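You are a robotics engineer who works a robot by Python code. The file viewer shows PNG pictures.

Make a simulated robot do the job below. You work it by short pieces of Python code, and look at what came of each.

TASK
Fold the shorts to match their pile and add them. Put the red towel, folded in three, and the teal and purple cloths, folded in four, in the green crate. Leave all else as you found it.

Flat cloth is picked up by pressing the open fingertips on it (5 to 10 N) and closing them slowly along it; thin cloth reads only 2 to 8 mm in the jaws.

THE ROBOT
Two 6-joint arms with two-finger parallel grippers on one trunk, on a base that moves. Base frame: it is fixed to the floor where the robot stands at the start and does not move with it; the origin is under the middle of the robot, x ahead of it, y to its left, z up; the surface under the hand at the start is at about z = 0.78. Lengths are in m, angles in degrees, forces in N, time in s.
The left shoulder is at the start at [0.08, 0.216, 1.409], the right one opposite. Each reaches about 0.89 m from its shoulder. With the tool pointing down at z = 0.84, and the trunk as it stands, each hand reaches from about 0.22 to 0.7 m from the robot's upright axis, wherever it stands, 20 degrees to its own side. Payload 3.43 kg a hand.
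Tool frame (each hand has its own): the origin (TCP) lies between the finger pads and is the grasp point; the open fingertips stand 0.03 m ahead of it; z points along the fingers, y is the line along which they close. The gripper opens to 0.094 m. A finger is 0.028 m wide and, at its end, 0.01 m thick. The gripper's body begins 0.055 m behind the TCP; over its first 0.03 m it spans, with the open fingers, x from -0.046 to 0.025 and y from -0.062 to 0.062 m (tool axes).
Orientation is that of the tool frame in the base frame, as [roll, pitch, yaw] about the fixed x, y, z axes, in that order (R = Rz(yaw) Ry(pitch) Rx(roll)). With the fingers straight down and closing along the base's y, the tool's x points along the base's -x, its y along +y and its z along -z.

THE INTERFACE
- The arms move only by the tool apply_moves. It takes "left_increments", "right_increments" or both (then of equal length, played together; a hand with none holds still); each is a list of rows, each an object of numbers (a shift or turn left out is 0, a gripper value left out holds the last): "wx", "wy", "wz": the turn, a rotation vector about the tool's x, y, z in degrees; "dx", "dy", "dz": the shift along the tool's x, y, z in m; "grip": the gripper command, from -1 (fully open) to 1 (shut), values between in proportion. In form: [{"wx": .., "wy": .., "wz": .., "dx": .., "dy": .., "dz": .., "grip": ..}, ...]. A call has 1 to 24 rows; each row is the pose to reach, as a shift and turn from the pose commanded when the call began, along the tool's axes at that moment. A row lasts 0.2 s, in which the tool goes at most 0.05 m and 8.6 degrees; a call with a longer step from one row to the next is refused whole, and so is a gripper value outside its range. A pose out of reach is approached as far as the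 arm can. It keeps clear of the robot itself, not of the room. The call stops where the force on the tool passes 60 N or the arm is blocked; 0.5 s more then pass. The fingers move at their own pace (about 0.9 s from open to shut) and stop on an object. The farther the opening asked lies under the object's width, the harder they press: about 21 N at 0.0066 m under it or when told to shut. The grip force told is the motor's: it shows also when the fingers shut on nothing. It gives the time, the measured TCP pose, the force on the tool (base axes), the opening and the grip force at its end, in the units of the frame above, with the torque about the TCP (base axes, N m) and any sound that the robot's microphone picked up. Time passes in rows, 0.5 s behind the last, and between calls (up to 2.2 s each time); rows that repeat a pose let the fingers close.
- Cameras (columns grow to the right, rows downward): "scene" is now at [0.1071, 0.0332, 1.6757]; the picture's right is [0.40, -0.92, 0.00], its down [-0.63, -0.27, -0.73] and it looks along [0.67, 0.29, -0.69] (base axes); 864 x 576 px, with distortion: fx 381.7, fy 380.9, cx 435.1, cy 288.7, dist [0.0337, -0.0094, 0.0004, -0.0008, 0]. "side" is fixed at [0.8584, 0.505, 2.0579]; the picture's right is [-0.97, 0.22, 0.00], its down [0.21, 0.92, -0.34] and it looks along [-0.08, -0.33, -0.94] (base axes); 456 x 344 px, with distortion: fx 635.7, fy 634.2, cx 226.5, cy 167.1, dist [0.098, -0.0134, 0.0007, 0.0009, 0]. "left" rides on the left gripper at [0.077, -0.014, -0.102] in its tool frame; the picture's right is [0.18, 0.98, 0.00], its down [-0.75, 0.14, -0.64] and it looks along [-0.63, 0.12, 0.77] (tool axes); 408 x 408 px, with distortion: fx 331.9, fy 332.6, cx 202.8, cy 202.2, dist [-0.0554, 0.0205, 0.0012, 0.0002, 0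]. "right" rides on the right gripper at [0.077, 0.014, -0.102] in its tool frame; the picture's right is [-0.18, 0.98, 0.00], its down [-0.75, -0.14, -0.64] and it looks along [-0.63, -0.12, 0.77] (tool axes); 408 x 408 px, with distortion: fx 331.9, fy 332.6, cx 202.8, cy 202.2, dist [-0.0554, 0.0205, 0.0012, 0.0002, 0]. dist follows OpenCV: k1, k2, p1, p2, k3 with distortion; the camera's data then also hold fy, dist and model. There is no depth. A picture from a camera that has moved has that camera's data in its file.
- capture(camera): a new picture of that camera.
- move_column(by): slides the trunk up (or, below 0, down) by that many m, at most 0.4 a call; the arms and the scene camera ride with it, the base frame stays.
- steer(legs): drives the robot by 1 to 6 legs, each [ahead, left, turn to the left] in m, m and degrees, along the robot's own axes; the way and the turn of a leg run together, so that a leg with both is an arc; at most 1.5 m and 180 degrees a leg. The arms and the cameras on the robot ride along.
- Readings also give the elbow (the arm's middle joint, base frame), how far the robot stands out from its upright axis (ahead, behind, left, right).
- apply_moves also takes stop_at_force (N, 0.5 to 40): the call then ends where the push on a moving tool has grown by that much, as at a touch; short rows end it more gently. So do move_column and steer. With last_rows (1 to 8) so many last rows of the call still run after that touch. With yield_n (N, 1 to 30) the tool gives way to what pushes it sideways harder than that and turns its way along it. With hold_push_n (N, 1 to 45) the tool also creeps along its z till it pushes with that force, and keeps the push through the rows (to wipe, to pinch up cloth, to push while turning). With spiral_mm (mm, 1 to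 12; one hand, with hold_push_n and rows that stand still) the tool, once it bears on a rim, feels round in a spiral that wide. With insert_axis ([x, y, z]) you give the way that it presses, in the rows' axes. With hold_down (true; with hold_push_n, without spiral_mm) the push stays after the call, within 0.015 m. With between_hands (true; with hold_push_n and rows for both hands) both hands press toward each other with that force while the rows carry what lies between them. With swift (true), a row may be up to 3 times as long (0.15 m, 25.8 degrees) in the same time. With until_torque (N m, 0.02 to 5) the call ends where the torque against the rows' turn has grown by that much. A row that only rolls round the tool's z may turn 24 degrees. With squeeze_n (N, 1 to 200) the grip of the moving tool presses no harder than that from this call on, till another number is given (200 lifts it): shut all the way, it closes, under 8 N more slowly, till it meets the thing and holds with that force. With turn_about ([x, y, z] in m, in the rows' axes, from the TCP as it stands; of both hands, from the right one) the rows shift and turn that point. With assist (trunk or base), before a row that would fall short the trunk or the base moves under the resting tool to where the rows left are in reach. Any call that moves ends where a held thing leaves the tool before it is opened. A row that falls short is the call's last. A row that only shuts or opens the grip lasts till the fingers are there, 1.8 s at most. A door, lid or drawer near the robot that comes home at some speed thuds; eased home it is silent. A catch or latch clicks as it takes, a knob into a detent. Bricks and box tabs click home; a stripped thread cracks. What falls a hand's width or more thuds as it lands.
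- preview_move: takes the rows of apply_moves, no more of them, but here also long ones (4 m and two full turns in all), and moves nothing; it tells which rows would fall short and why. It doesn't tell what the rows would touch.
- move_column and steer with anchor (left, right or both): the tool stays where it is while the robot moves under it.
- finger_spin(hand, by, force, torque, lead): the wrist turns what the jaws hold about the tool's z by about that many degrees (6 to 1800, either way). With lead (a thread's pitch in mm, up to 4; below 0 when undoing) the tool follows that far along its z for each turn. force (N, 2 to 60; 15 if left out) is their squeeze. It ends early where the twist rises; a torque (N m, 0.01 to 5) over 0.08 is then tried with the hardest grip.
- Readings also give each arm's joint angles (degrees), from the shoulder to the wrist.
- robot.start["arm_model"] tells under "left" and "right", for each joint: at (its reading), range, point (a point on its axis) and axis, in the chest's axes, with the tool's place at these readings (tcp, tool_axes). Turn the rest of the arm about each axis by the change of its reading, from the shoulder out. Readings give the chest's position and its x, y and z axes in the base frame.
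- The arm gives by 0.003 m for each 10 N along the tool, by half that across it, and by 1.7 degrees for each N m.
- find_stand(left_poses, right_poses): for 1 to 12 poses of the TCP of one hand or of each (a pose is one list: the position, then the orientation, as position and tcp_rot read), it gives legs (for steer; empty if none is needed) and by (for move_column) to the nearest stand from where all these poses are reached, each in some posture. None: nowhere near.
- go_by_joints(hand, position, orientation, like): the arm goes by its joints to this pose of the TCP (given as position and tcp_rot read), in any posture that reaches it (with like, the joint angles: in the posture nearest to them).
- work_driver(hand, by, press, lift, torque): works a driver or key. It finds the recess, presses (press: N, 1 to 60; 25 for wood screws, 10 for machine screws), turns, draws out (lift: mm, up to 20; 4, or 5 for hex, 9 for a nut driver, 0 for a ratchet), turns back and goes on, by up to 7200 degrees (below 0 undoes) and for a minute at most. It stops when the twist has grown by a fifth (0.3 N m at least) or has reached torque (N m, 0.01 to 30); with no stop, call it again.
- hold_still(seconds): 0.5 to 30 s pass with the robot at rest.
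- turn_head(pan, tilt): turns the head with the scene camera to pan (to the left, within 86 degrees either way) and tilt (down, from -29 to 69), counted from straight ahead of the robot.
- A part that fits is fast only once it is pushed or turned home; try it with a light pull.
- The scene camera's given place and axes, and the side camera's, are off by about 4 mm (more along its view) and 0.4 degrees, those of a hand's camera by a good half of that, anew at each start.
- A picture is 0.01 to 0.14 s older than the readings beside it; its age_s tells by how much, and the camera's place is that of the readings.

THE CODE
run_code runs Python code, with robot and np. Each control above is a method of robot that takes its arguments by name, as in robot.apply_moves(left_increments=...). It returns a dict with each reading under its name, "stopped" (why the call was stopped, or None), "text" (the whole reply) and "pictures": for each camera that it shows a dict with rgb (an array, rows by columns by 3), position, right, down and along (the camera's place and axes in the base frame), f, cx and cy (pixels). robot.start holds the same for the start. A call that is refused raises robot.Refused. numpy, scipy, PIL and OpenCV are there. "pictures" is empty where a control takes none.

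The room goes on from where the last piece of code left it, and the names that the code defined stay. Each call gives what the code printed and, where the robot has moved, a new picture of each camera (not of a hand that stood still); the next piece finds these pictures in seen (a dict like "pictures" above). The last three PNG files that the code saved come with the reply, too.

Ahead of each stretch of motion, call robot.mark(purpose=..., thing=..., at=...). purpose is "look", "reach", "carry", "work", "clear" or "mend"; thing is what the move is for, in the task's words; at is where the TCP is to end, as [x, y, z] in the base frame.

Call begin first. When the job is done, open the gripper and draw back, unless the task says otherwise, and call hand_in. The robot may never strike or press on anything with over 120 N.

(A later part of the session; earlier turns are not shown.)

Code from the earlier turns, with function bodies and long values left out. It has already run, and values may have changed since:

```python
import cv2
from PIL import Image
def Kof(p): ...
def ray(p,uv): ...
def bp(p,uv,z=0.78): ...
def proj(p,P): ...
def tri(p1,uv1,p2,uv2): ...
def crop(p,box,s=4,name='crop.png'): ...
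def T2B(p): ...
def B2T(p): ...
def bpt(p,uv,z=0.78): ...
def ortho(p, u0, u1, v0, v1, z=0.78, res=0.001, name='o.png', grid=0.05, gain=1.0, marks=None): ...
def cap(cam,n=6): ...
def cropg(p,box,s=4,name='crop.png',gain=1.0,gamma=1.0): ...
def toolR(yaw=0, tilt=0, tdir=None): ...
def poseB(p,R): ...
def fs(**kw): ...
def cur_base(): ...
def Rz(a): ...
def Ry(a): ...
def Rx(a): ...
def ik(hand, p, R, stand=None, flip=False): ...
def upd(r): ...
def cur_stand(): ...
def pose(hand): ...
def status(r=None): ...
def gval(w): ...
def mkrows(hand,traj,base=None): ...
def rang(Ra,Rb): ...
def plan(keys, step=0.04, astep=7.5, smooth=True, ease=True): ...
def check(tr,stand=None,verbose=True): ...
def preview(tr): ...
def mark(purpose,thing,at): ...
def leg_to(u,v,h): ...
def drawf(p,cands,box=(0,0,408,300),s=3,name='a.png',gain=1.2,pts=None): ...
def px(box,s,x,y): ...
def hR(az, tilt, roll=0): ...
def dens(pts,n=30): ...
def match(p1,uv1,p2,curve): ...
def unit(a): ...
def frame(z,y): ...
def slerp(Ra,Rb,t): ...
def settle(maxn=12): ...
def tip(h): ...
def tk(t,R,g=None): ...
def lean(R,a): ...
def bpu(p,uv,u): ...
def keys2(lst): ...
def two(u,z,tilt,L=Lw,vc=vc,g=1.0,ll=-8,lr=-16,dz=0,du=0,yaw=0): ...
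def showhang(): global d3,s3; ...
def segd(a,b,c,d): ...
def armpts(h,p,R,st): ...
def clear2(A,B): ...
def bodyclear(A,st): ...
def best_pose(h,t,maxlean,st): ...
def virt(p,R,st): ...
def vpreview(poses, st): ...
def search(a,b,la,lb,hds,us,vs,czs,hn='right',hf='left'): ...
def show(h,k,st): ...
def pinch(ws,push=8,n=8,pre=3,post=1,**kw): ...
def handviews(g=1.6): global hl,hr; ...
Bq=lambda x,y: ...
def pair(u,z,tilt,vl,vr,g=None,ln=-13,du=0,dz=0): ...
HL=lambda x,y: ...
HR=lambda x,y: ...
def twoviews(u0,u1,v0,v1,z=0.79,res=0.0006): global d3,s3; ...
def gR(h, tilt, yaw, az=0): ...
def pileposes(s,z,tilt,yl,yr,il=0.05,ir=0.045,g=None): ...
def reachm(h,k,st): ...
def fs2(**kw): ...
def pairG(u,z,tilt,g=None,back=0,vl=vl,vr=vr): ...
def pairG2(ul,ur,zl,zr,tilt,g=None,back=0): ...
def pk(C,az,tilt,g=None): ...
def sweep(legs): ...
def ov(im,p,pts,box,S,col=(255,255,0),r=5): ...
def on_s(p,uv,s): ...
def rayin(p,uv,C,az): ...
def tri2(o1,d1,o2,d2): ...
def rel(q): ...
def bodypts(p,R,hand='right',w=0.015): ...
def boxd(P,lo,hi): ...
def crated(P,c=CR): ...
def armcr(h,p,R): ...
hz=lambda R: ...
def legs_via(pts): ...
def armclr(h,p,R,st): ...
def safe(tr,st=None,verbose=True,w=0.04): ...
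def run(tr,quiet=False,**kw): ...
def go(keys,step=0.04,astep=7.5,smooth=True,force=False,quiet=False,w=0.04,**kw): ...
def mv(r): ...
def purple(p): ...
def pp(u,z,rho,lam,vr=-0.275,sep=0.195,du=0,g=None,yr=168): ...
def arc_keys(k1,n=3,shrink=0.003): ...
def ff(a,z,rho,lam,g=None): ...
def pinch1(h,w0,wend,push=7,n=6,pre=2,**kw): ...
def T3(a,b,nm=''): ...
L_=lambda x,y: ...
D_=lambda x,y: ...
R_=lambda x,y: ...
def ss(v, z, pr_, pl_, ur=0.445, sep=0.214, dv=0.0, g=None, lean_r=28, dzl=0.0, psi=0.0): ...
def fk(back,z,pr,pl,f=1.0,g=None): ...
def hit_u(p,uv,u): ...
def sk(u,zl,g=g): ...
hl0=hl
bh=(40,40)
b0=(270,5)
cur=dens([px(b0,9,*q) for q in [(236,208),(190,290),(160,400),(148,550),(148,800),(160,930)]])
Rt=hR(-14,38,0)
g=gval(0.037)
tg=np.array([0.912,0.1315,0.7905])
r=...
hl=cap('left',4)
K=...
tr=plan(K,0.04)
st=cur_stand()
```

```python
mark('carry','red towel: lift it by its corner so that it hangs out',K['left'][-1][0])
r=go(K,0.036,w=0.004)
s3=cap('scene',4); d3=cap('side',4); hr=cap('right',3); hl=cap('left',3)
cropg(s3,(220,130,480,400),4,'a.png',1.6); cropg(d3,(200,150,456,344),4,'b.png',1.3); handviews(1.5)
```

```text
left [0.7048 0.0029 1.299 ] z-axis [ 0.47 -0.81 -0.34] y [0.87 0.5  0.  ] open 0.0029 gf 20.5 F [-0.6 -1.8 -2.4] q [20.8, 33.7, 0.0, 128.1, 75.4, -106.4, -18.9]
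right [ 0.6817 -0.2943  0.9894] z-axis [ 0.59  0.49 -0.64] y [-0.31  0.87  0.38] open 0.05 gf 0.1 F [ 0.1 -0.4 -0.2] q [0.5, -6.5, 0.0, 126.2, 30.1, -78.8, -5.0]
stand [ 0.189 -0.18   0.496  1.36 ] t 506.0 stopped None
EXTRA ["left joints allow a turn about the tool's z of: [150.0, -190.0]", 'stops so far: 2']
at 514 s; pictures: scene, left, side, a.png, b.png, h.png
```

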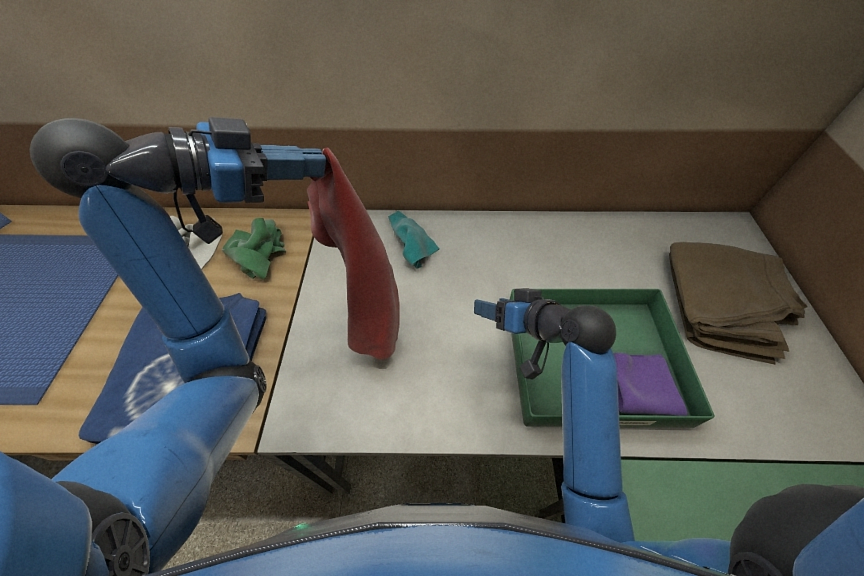

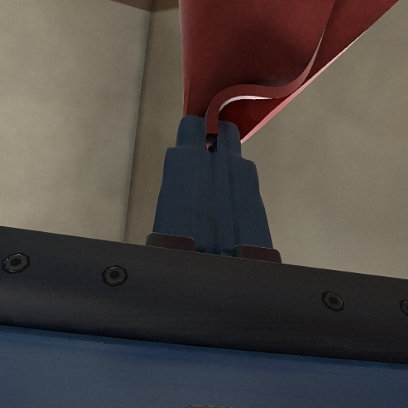

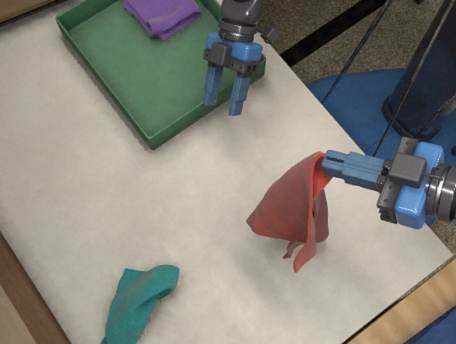

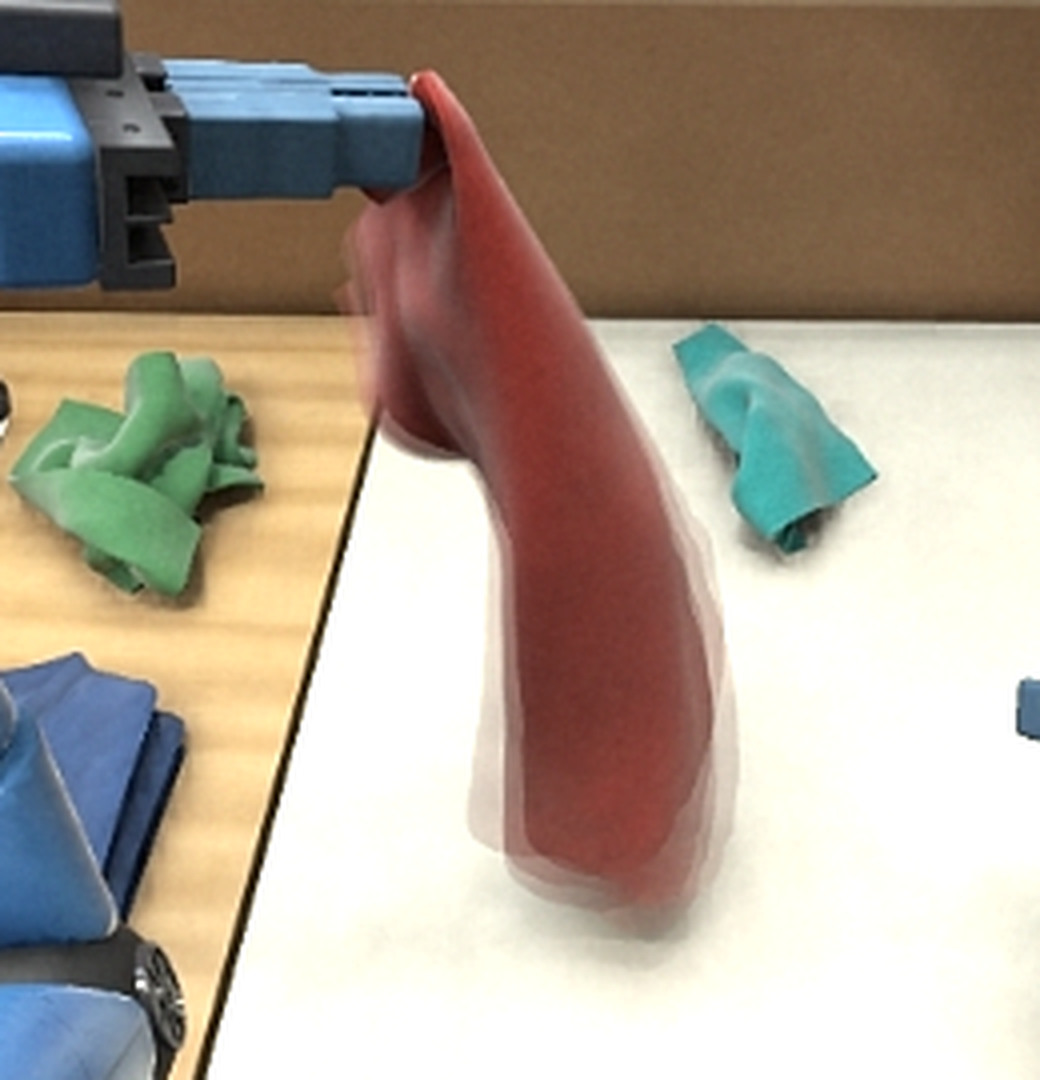

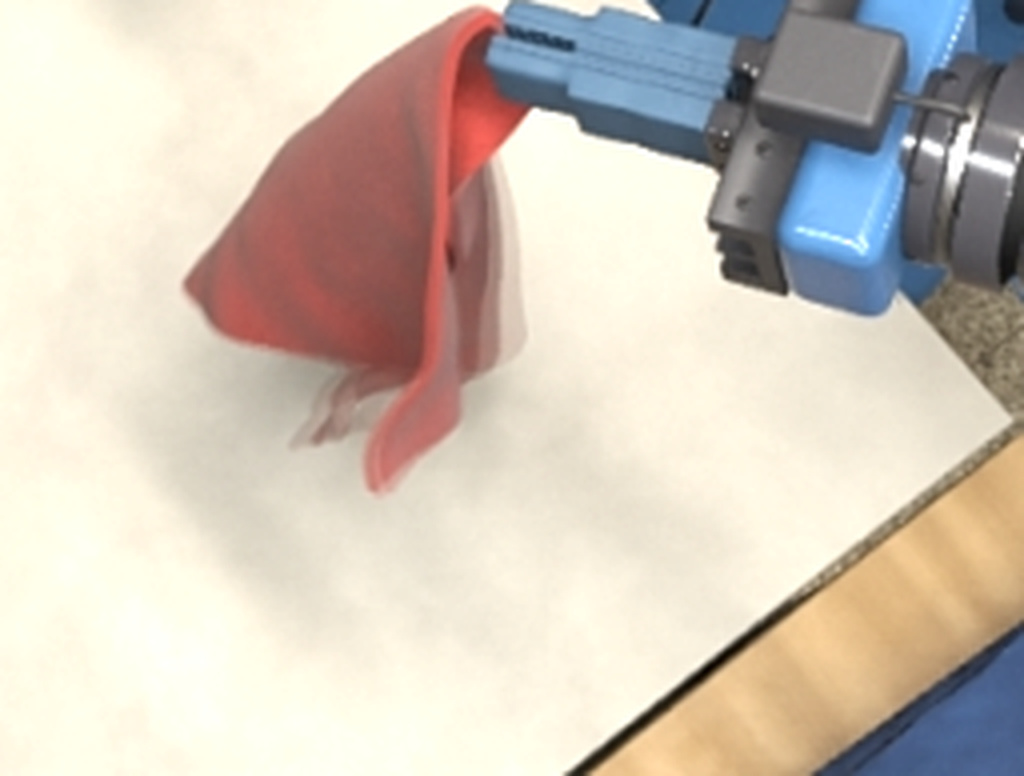

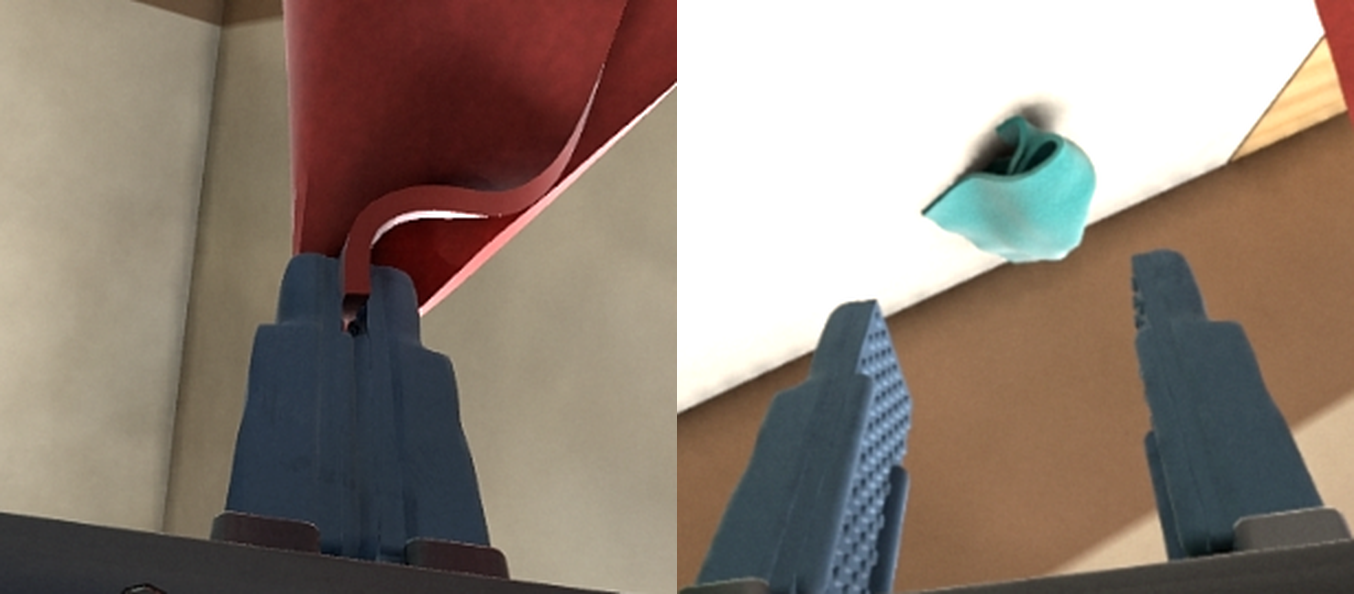

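```python
s3=cap('scene',5); d3=cap('side',5); hr=cap('right',3); hl=cap('left',3)
cropg(s3,(280,130,440,390),4,'a.png',2.0); cropg(d3,(230,135,370,285),7,'b.png',1.3); 
Image.fromarray(np.hstack([np.array(cropg(hl,(0,0,408,280),1.7,None,1.8)),np.array(cropg(hr,(0,0,408,280),1.7,None,1.3))])).save('h.png')
```

```text
at 514 s; pictures: a.png, b.png, h.png
```

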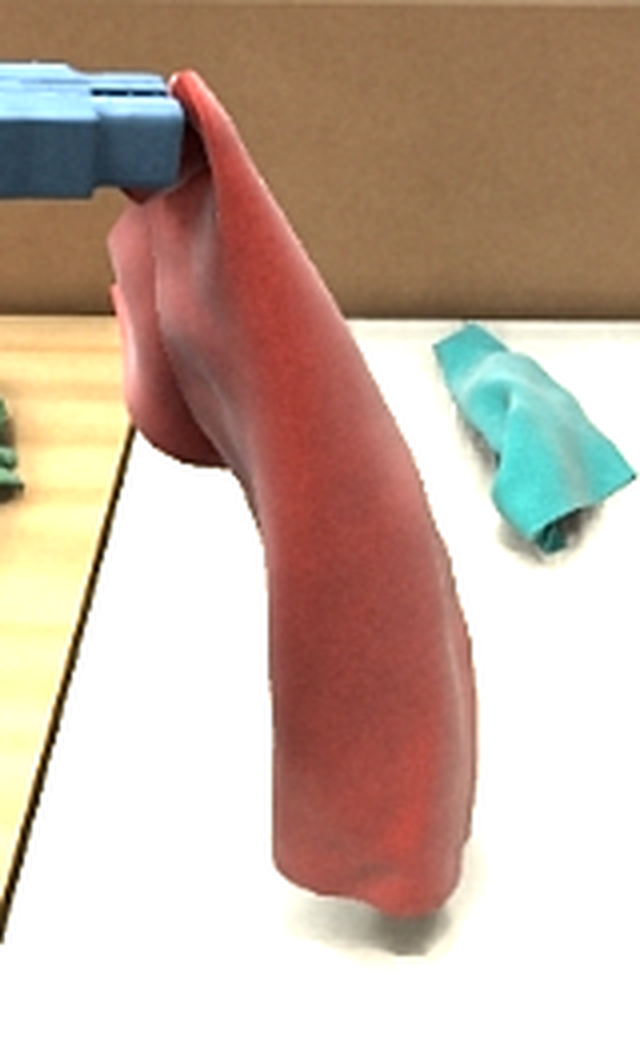

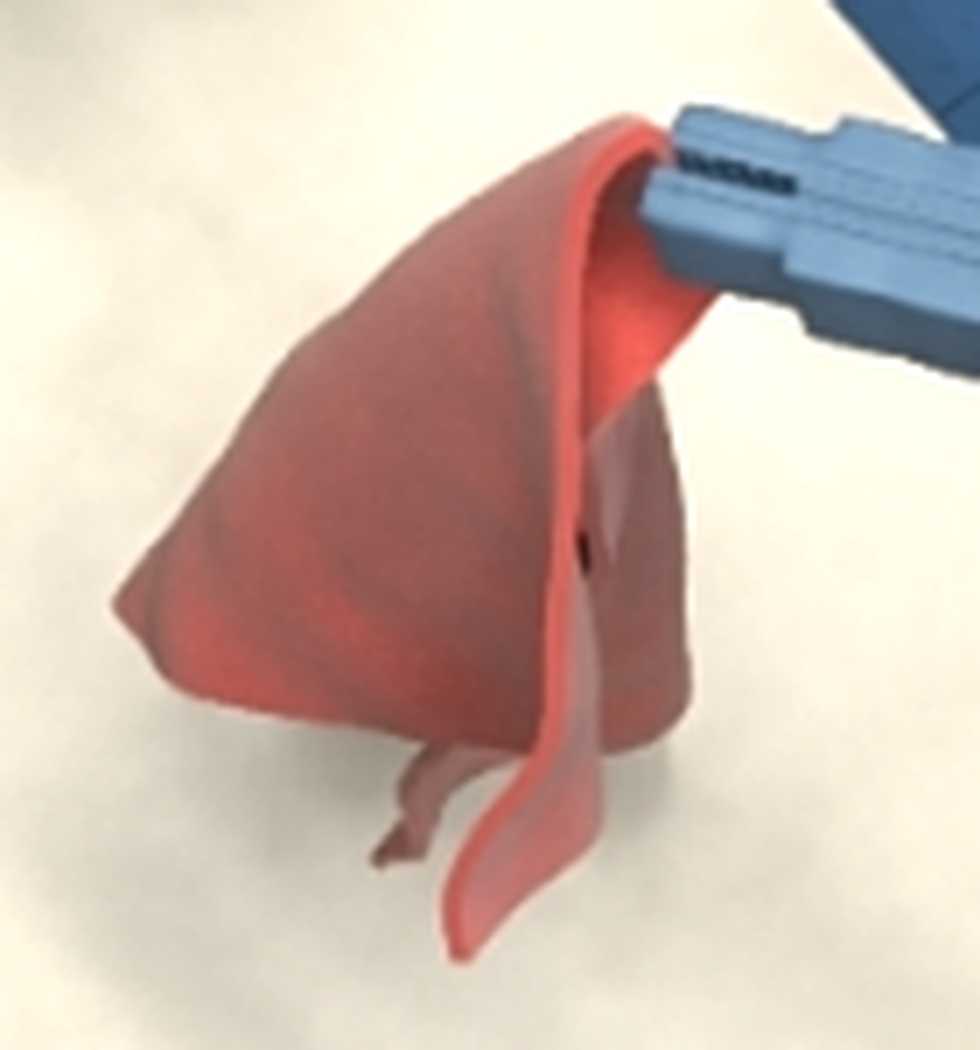

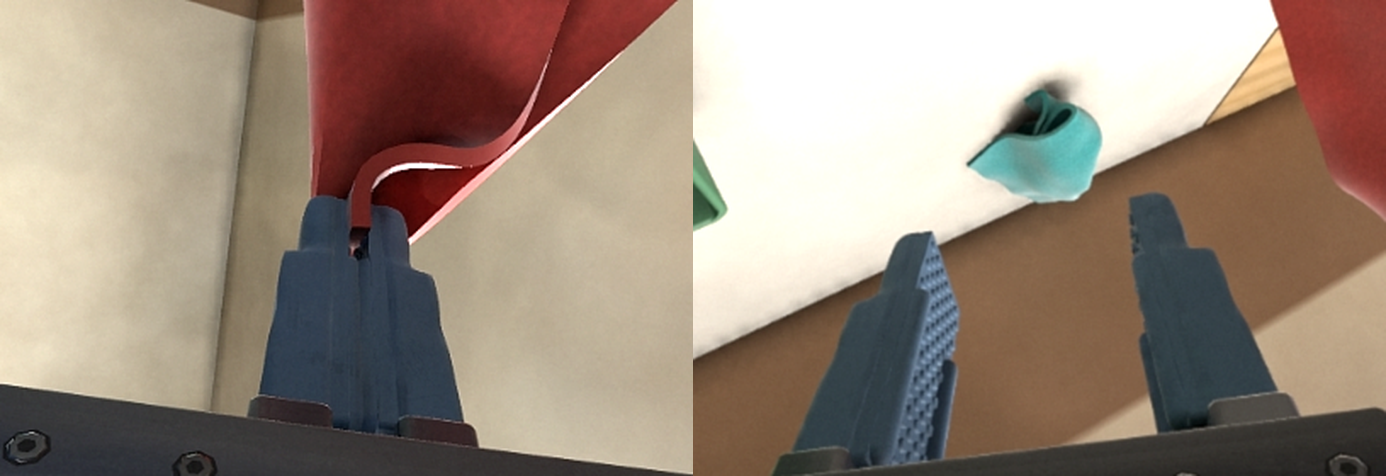

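```python
Rl=pose('left')[1]; tl=tip('left'); print(tl)
bs=(280,130); bd=(230,135)
box=(280,130,440,390); im=np.array(cropg(s3,box,4,None,2.0))
for q,c in [((460,960),(255,255,0)),((378,862),(0,255,0)),((112,603),(0,255,255)),((545,760),(255,0,255)),((600,840),(255,255,255))]:
    pts=[bpt(d3,px(bd,7,*q),z) for z in np.arange(0.8,1.26,0.05)]
    ov(im,s3,pts,box,4,c,3)
    uv=(proj(s3,T2B(pts[4]))[0]+0.5-np.array(box[:2]))*4; cv2.putText(im,'1.0',(int(uv[0])+4,int(uv[1])),0,0.5,c,1)
    print(q,[np.round(p,3).tolist() for p in pts[::2]])
Image.fromarray(im).save('a.png')
cropg(s3,(295,165,355,255),11,'b.png',2.2)
print(B2T(d3['position']))
```

```text
[ 0.71890874 -0.02148244  1.28869046]
(460, 960) [[0.741, 0.022, 0.8], [0.761, 0.031, 0.9], [0.781, 0.04, 1.0], [0.8, 0.048, 1.1], [0.82, 0.057, 1.2]]
(378, 862) [[0.743, -0.013, 0.8], [0.763, -0.002, 0.9], [0.782, 0.01, 1.0], [0.801, 0.021, 1.1], [0.821, 0.033, 1.2]]
(112, 603) [[0.759, -0.119, 0.8], [0.778, -0.099, 0.9], [0.796, -0.079, 1.0], [0.814, -0.059, 1.1], [0.832, -0.039, 1.2]]
(545, 760) [[0.686, -0.009, 0.8], [0.71, 0.002, 0.9], [0.734, 0.014, 1.0], [0.758, 0.025, 1.1], [0.782, 0.036, 1.2]]
(600, 840) [[0.688, 0.019, 0.8], [0.712, 0.028, 0.9], [0.736, 0.036, 1.0], [0.759, 0.045, 1.1], [0.783, 0.054, 1.2]]
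[0.98725315 0.13117463 2.0579    ]
at 514 s; pictures: a.png, b.png
```

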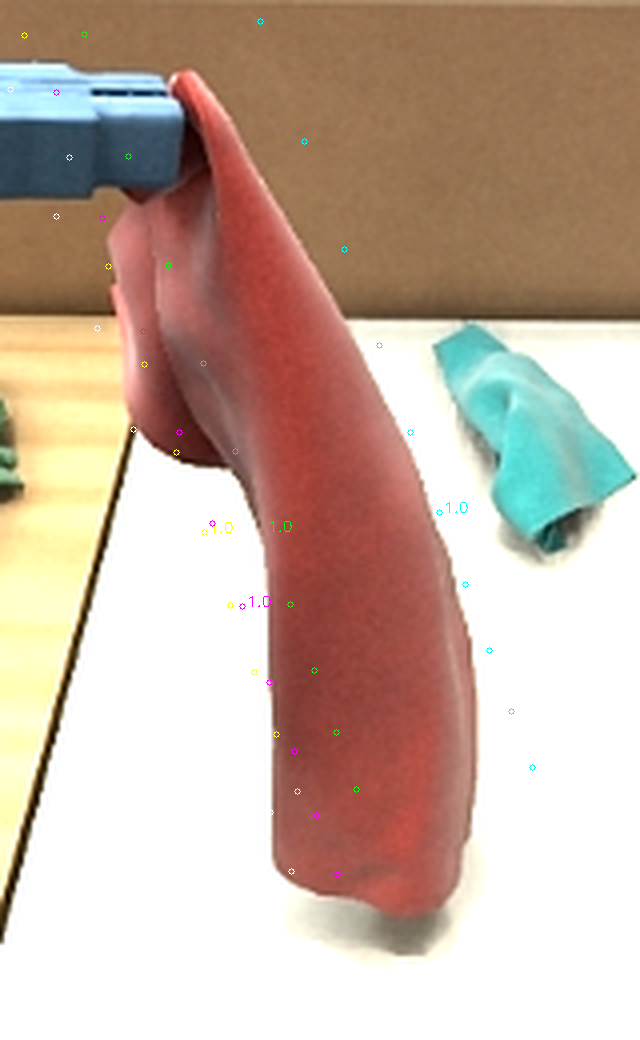

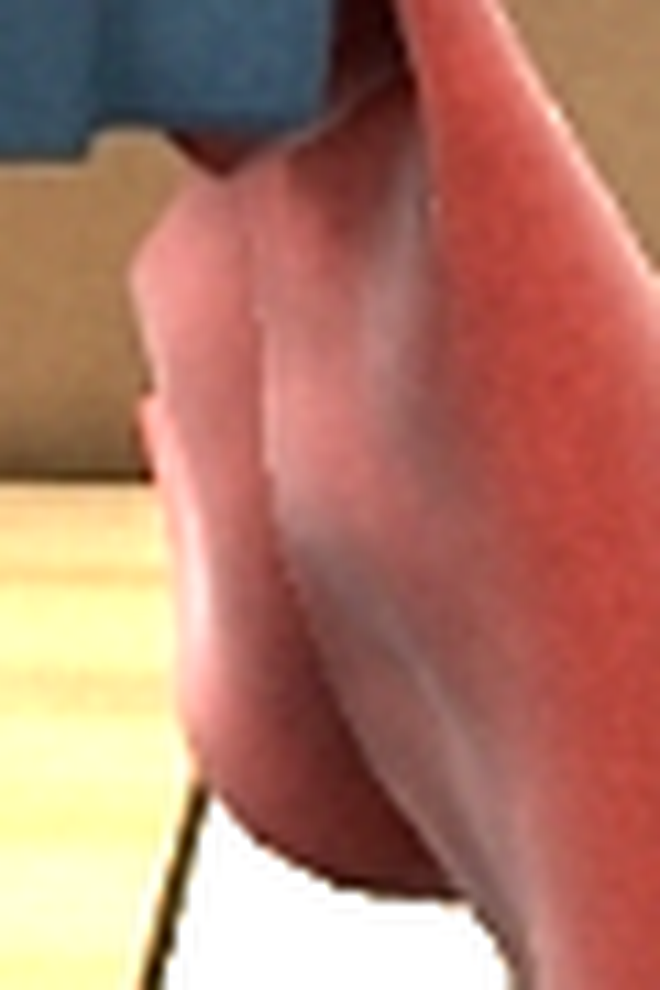

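```python
st=cur_stand()
for az,ti,ro in [(-25,62,-90),(-25,65,-120),(-10,65,-90),(-40,70,-90),(-40,70,-120),(-20,70,-135)]:
    for t in [(0.72,-0.05,1.30),(0.78,-0.08,1.30)]:
        k=tk(t,hR(az,ti,ro)); a=reachm('left',k,st); print(az,ti,ro,t,round(a[0],3),round(a[1],1),ik('left',k[0],k[1])[0].round(0))
```

```text
-25 62 -90 (0.72, -0.05, 1.3) 0.414 -5.7 [  -0.   36.    0.  147.   26. -121.  -88.]
-25 62 -90 (0.78, -0.08, 1.3) 0.353 3.2 [  -6.   38.    0.  135.   19. -112.  -92.]
-25 65 -120 (0.72, -0.05, 1.3) 0.42 -1.6 [   0.   34.    0.  148.   26. -117. -119.]
-25 65 -120 (0.78, -0.08, 1.3) 0.36 7.1 [  -5.   36.    0.  137.   19. -108. -123.]
-10 65 -90 (0.72, -0.05, 1.3) 0.432 -3.7 [ -12.   34.    0.  150.   -2. -119.  -90.]
-10 65 -90 (0.78, -0.08, 1.3) 0.367 6.4 [ -15.   36.    0.  138.   -4. -109.  -89.]
-40 70 -90 (0.72, -0.05, 1.3) 0.393 4.1 [  11.   31.    0.  143.   50. -106.  -95.]
-40 70 -90 (0.78, -0.08, 1.3) 0.338 14.7 [   4.   34.    0.  132.   42. -100. -100.]
-40 70 -120 (0.72, -0.05, 1.3) 0.393 4.1 [  11.   31.    0.  143.   50. -106. -125.]
-40 70 -120 (0.78, -0.08, 1.3) 0.338 14.7 [   4.   34.    0.  132.   42. -100. -130.]
-20 70 -135 (0.72, -0.05, 1.3) 0.437 -3.9 [  -3.   29.    0.  151.   17. -110. -135.]
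-20 70 -135 (0.78, -0.08, 1.3) 0.374 7.7 [  -8.   32.    0.  139.   12. -101. -137.]
at 514 s; pictures: none, as the robot has not moved
```

```python
k=tk((0.77,-0.07,1.295),hR(-38,70,-110))
mark('carry','red towel: turn its short edge to the right hand',k[0])
r=go({'left':[k]},0.03,astep=6.5,w=0.004)
```

```text
left [ 0.748  -0.0534  1.3048] z-axis [ 0.74 -0.58 -0.34] y [ 0.04 -0.47  0.88] open 0.0029 gf 20.9 F [-1.7 -2.9 -0.6] q [4.5, 32.1, 0.0, 135.1, 40.7, -100.4, -118.7]
right [ 0.6817 -0.2941  0.9895] z-axis [ 0.59  0.49 -0.64] y [-0.31  0.87  0.38] open 0.05 gf 0.1 F [-0.  -0.3 -0.1] q [0.5, -6.5, 0.0, 126.2, 30.1, -78.8, -5.0]
stand [ 0.189 -0.18   0.496  1.36 ] t 517.7 stopped None
EXTRA ["left joints allow a turn about the tool's z of: [50.0, -290.0]", 'stops so far: 2']
at 518 s; pictures: scene, left, side
```

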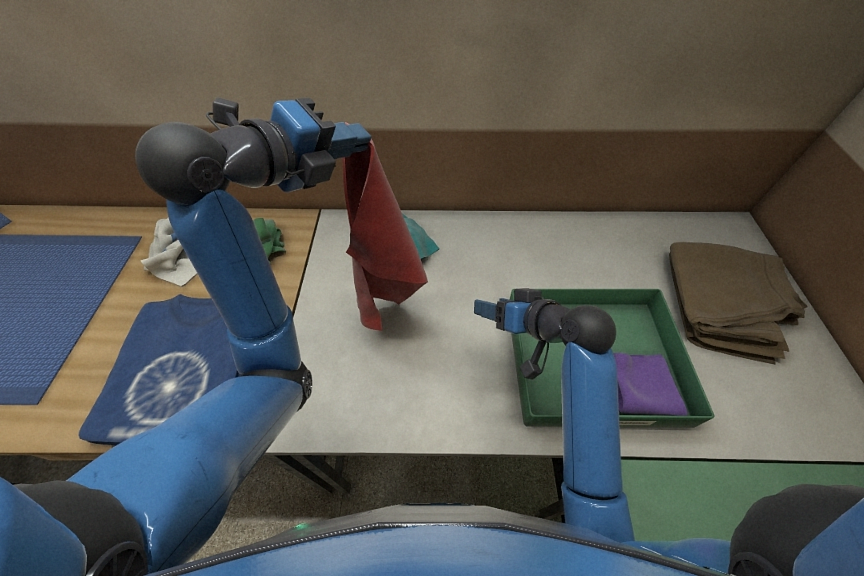

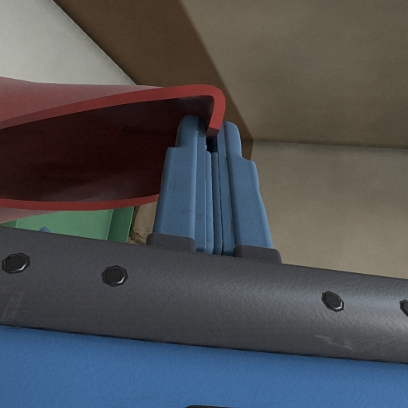

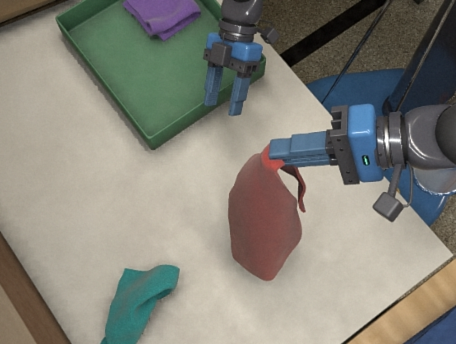

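```python
def look(bs,bd,ss_=4,sd=6,gs=2.0):
    global s3,d3,hr,hl,Rl,tl
    s3=cap('scene',5); d3=cap('side',5); hr=cap('right',3); hl=cap('left',3); Rl=pose('left')[1]; tl=tip('left')
    cropg(s3,bs,ss_,'a.png',gs); cropg(d3,bd,sd,'b.png',1.3)
    Image.fromarray(np.hstack([np.array(cropg(hl,(0,0,408,280),1.7,None,1.6)),np.array(cropg(hr,(0,0,408,280),1.7,None,1.4))])).save('h.png')
look((300,110,480,380),(170,110,350,290))
```

```text
at 525 s; pictures: a.png, b.png, h.png
```

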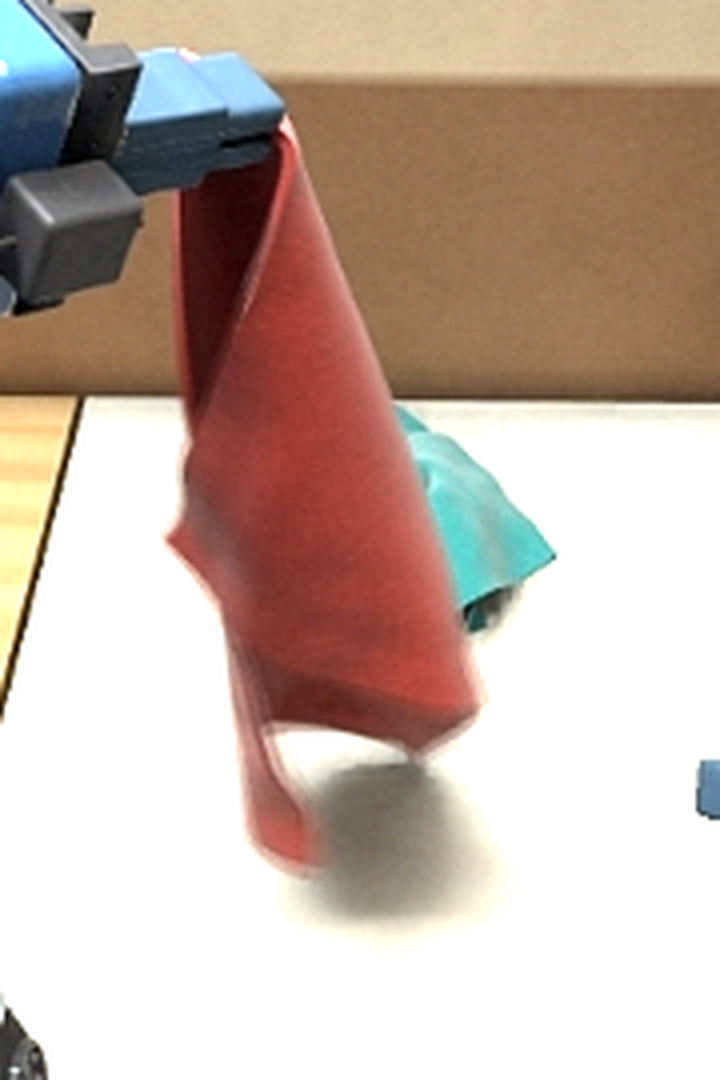

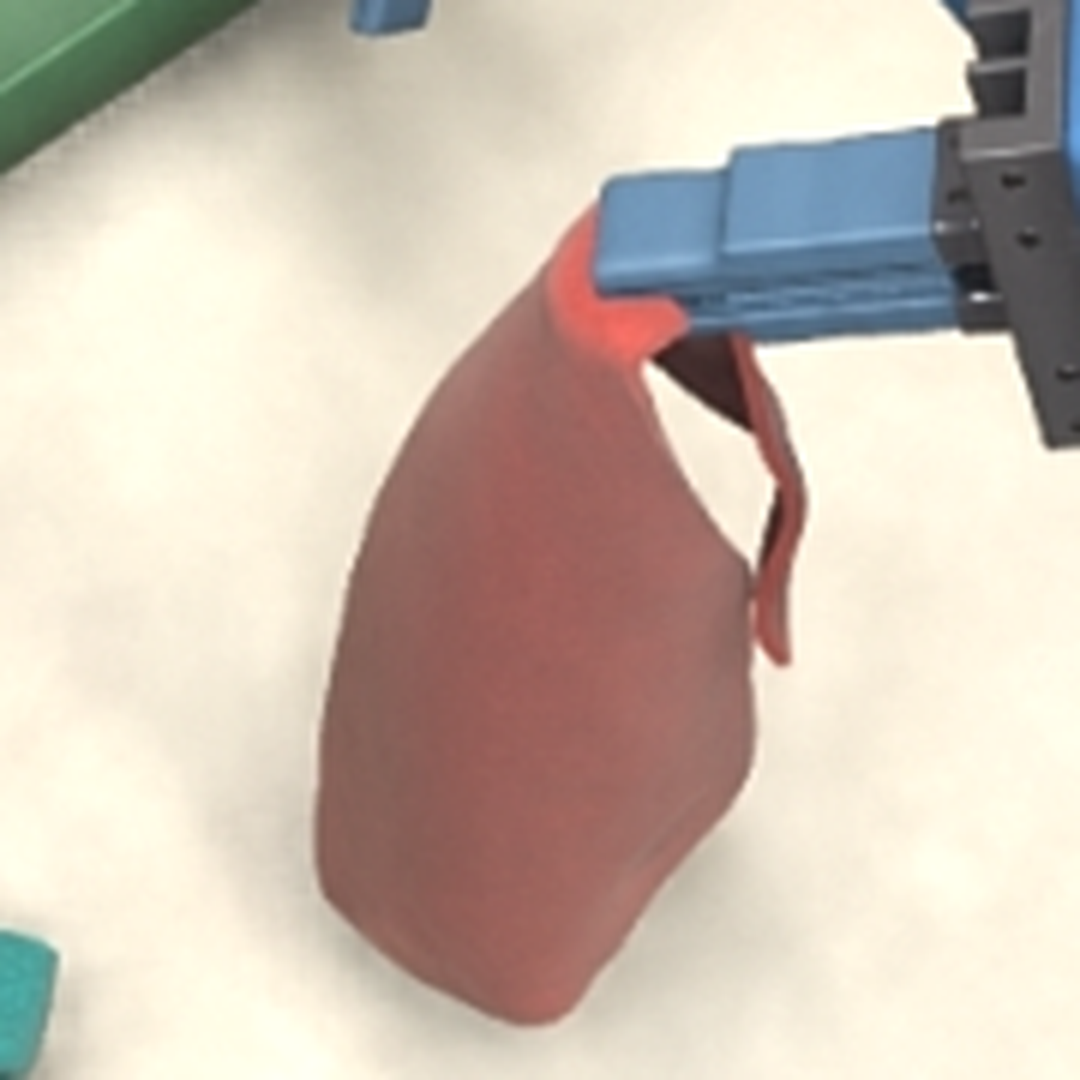

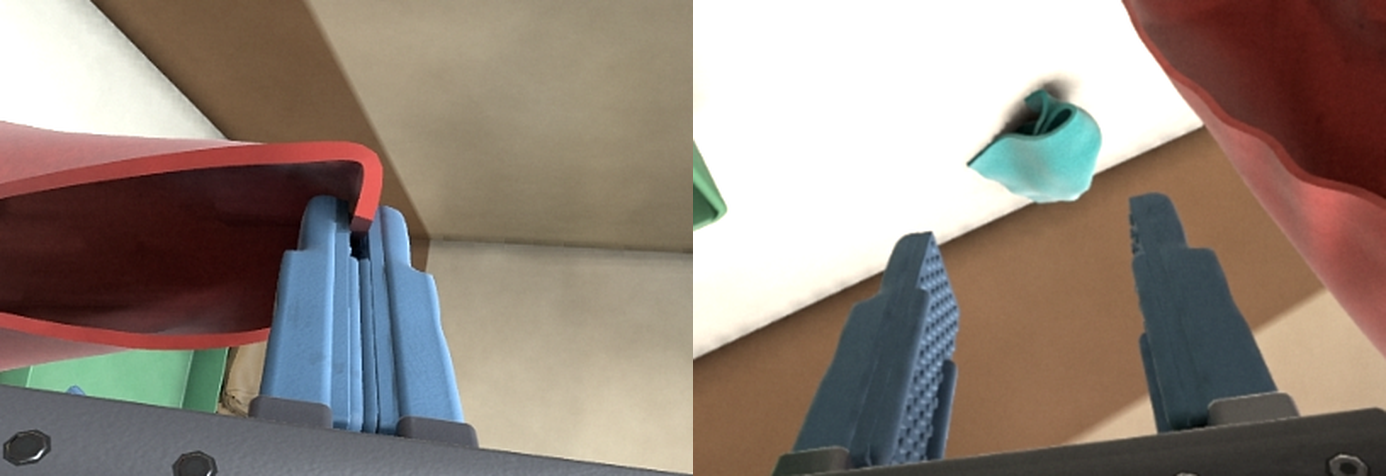

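```python
look((300,110,480,380),(170,110,350,290))
C2=T3((s3,px((300,110),4,166,541)),(d3,px((170,110),6,785,665)),'C2'); print(C2-tl,np.linalg.norm(C2-tl))
k=tk((0.76,-0.04,1.295),hR(-45,70,-35)); a=reachm('left',k,cur_stand()); print(a[:2],ik('left',k[0],k[1])[0].round(0))
```

```text
C2 [ 0.7435 -0.0085  1.0984] 0.0034 in left tip frame [-0.0392 -0.2035  0.0107]
[-0.02673843  0.06225084 -0.19619912] 0.20756734714250394
(np.float64(0.33681349754847306), np.float64(13.203371035992163)) [  13.   33.    0.  132.   55. -102.  -48.]
at 525 s; pictures: a.png, b.png, h.png
```

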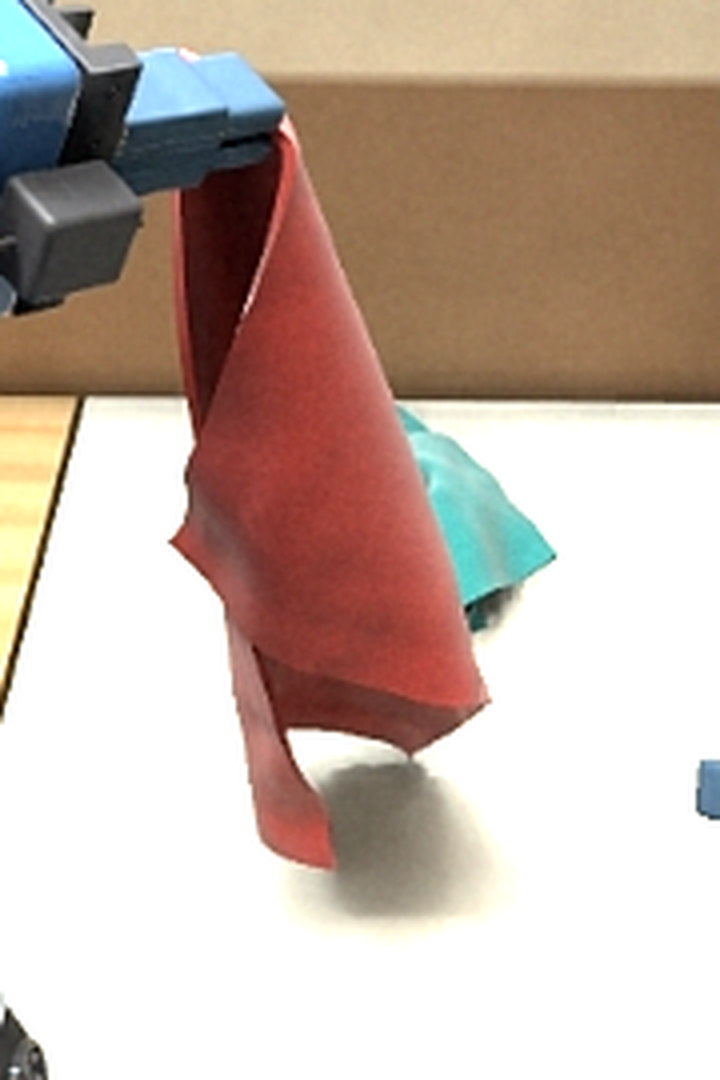

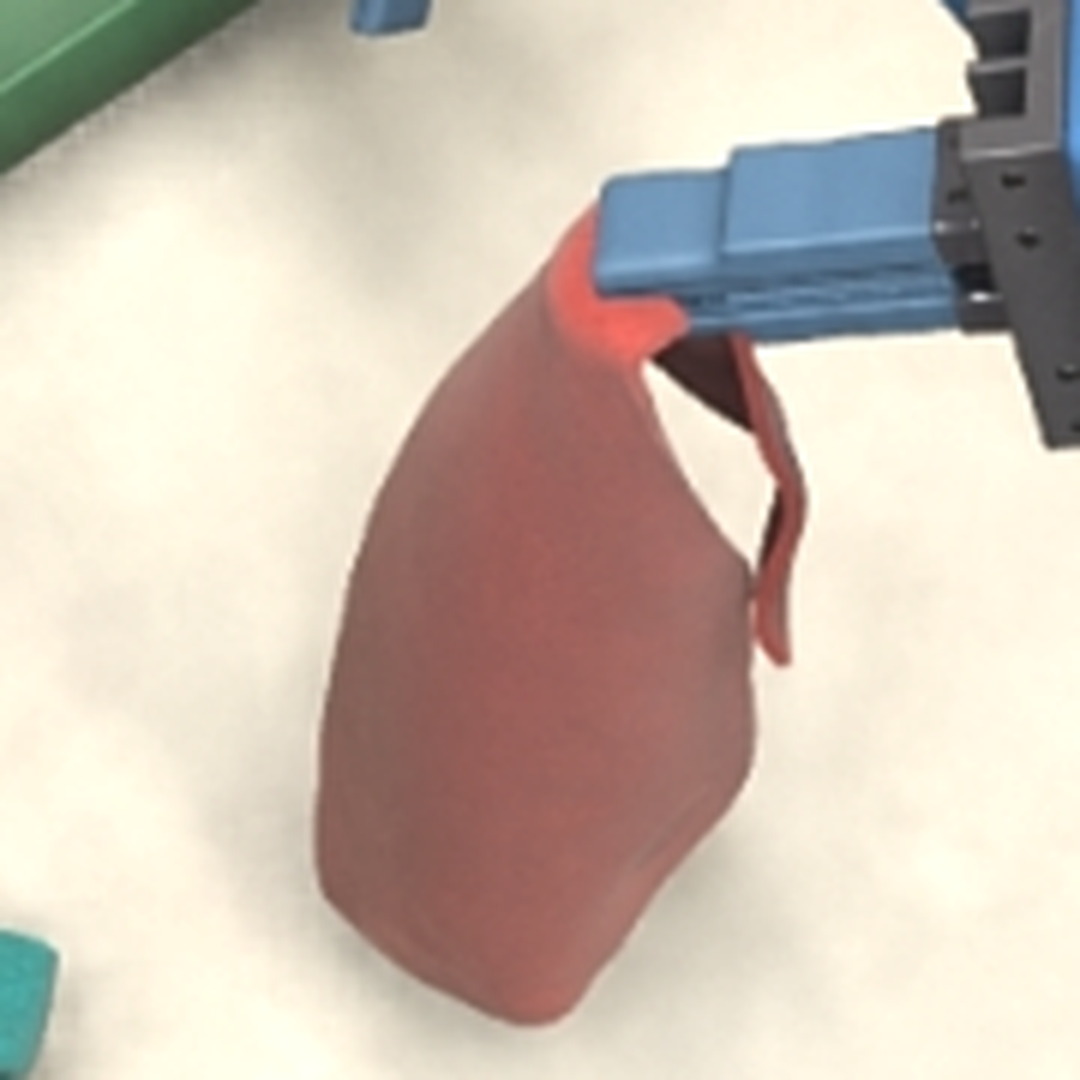

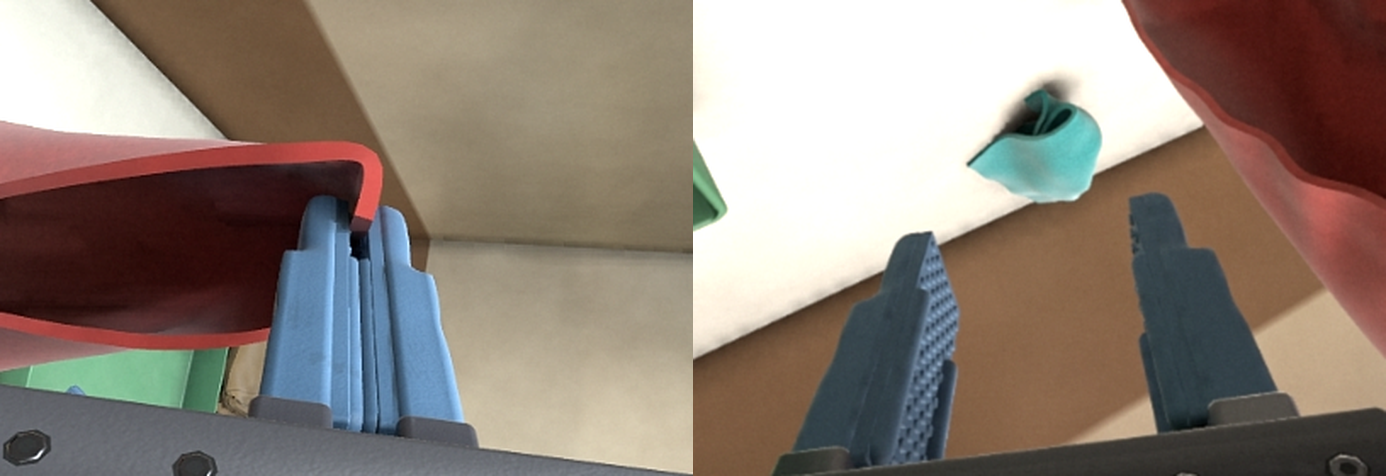

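```python
k=tk((0.78,-0.03,1.295),hR(-35,68,-30))
mark('carry','red towel: turn its short edge to the right hand',k[0])
r=go({'left':[k]},0.03,astep=6.0,w=0.004)
```

```text
left [ 0.7569 -0.0135  1.3059] z-axis [ 0.76 -0.53 -0.38] y [0.65 0.6  0.47] open 0.0029 gf 21.2 F [ 1.7 -3.3 -2.2] q [9.5, 34.2, 0.0, 133.3, 42.2, -103.1, -39.4]
right [ 0.6818 -0.2942  0.9894] z-axis [ 0.59  0.49 -0.64] y [-0.31  0.87  0.38] open 0.05 gf 0.1 F [-0.  -0.3 -0.1] q [0.5, -6.5, 0.0, 126.2, 30.1, -78.8, -5.0]
stand [ 0.189 -0.18   0.496  1.36 ] t 528.2 stopped None
EXTRA ["left joints allow a turn about the tool's z of: [130.0, -210.0]", 'stops so far: 2']
at 529 s; pictures: scene, left, side
```

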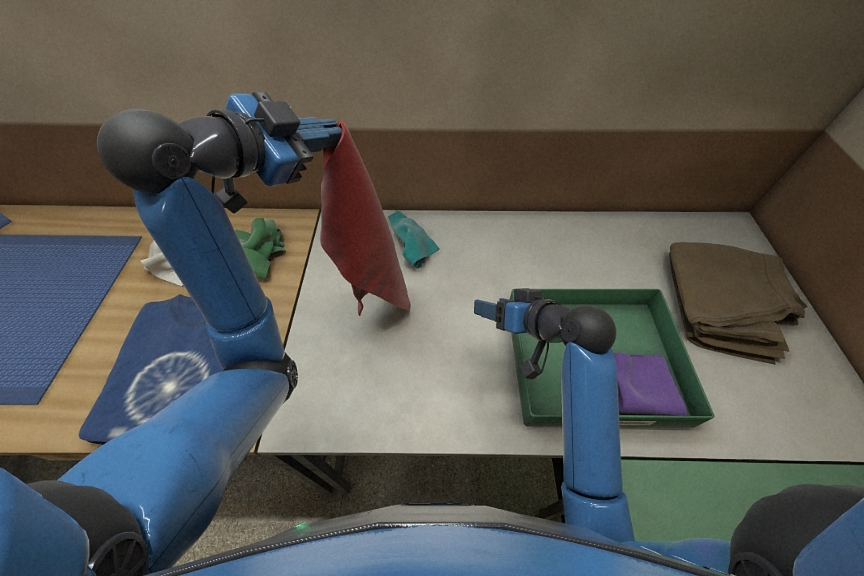

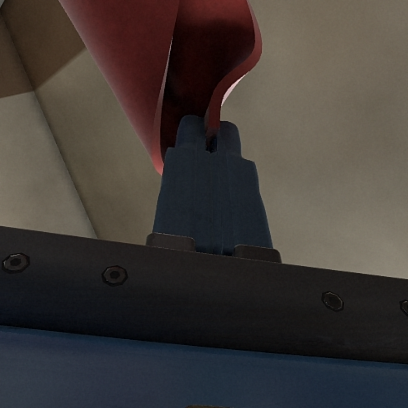

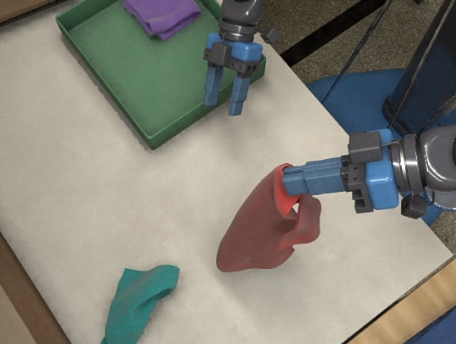

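```python
for i in range(8): robot.capture(camera='side')
look((280,110,460,380),(180,130,360,310))
```

```text
at 534 s; pictures: a.png, b.png, h.png
```

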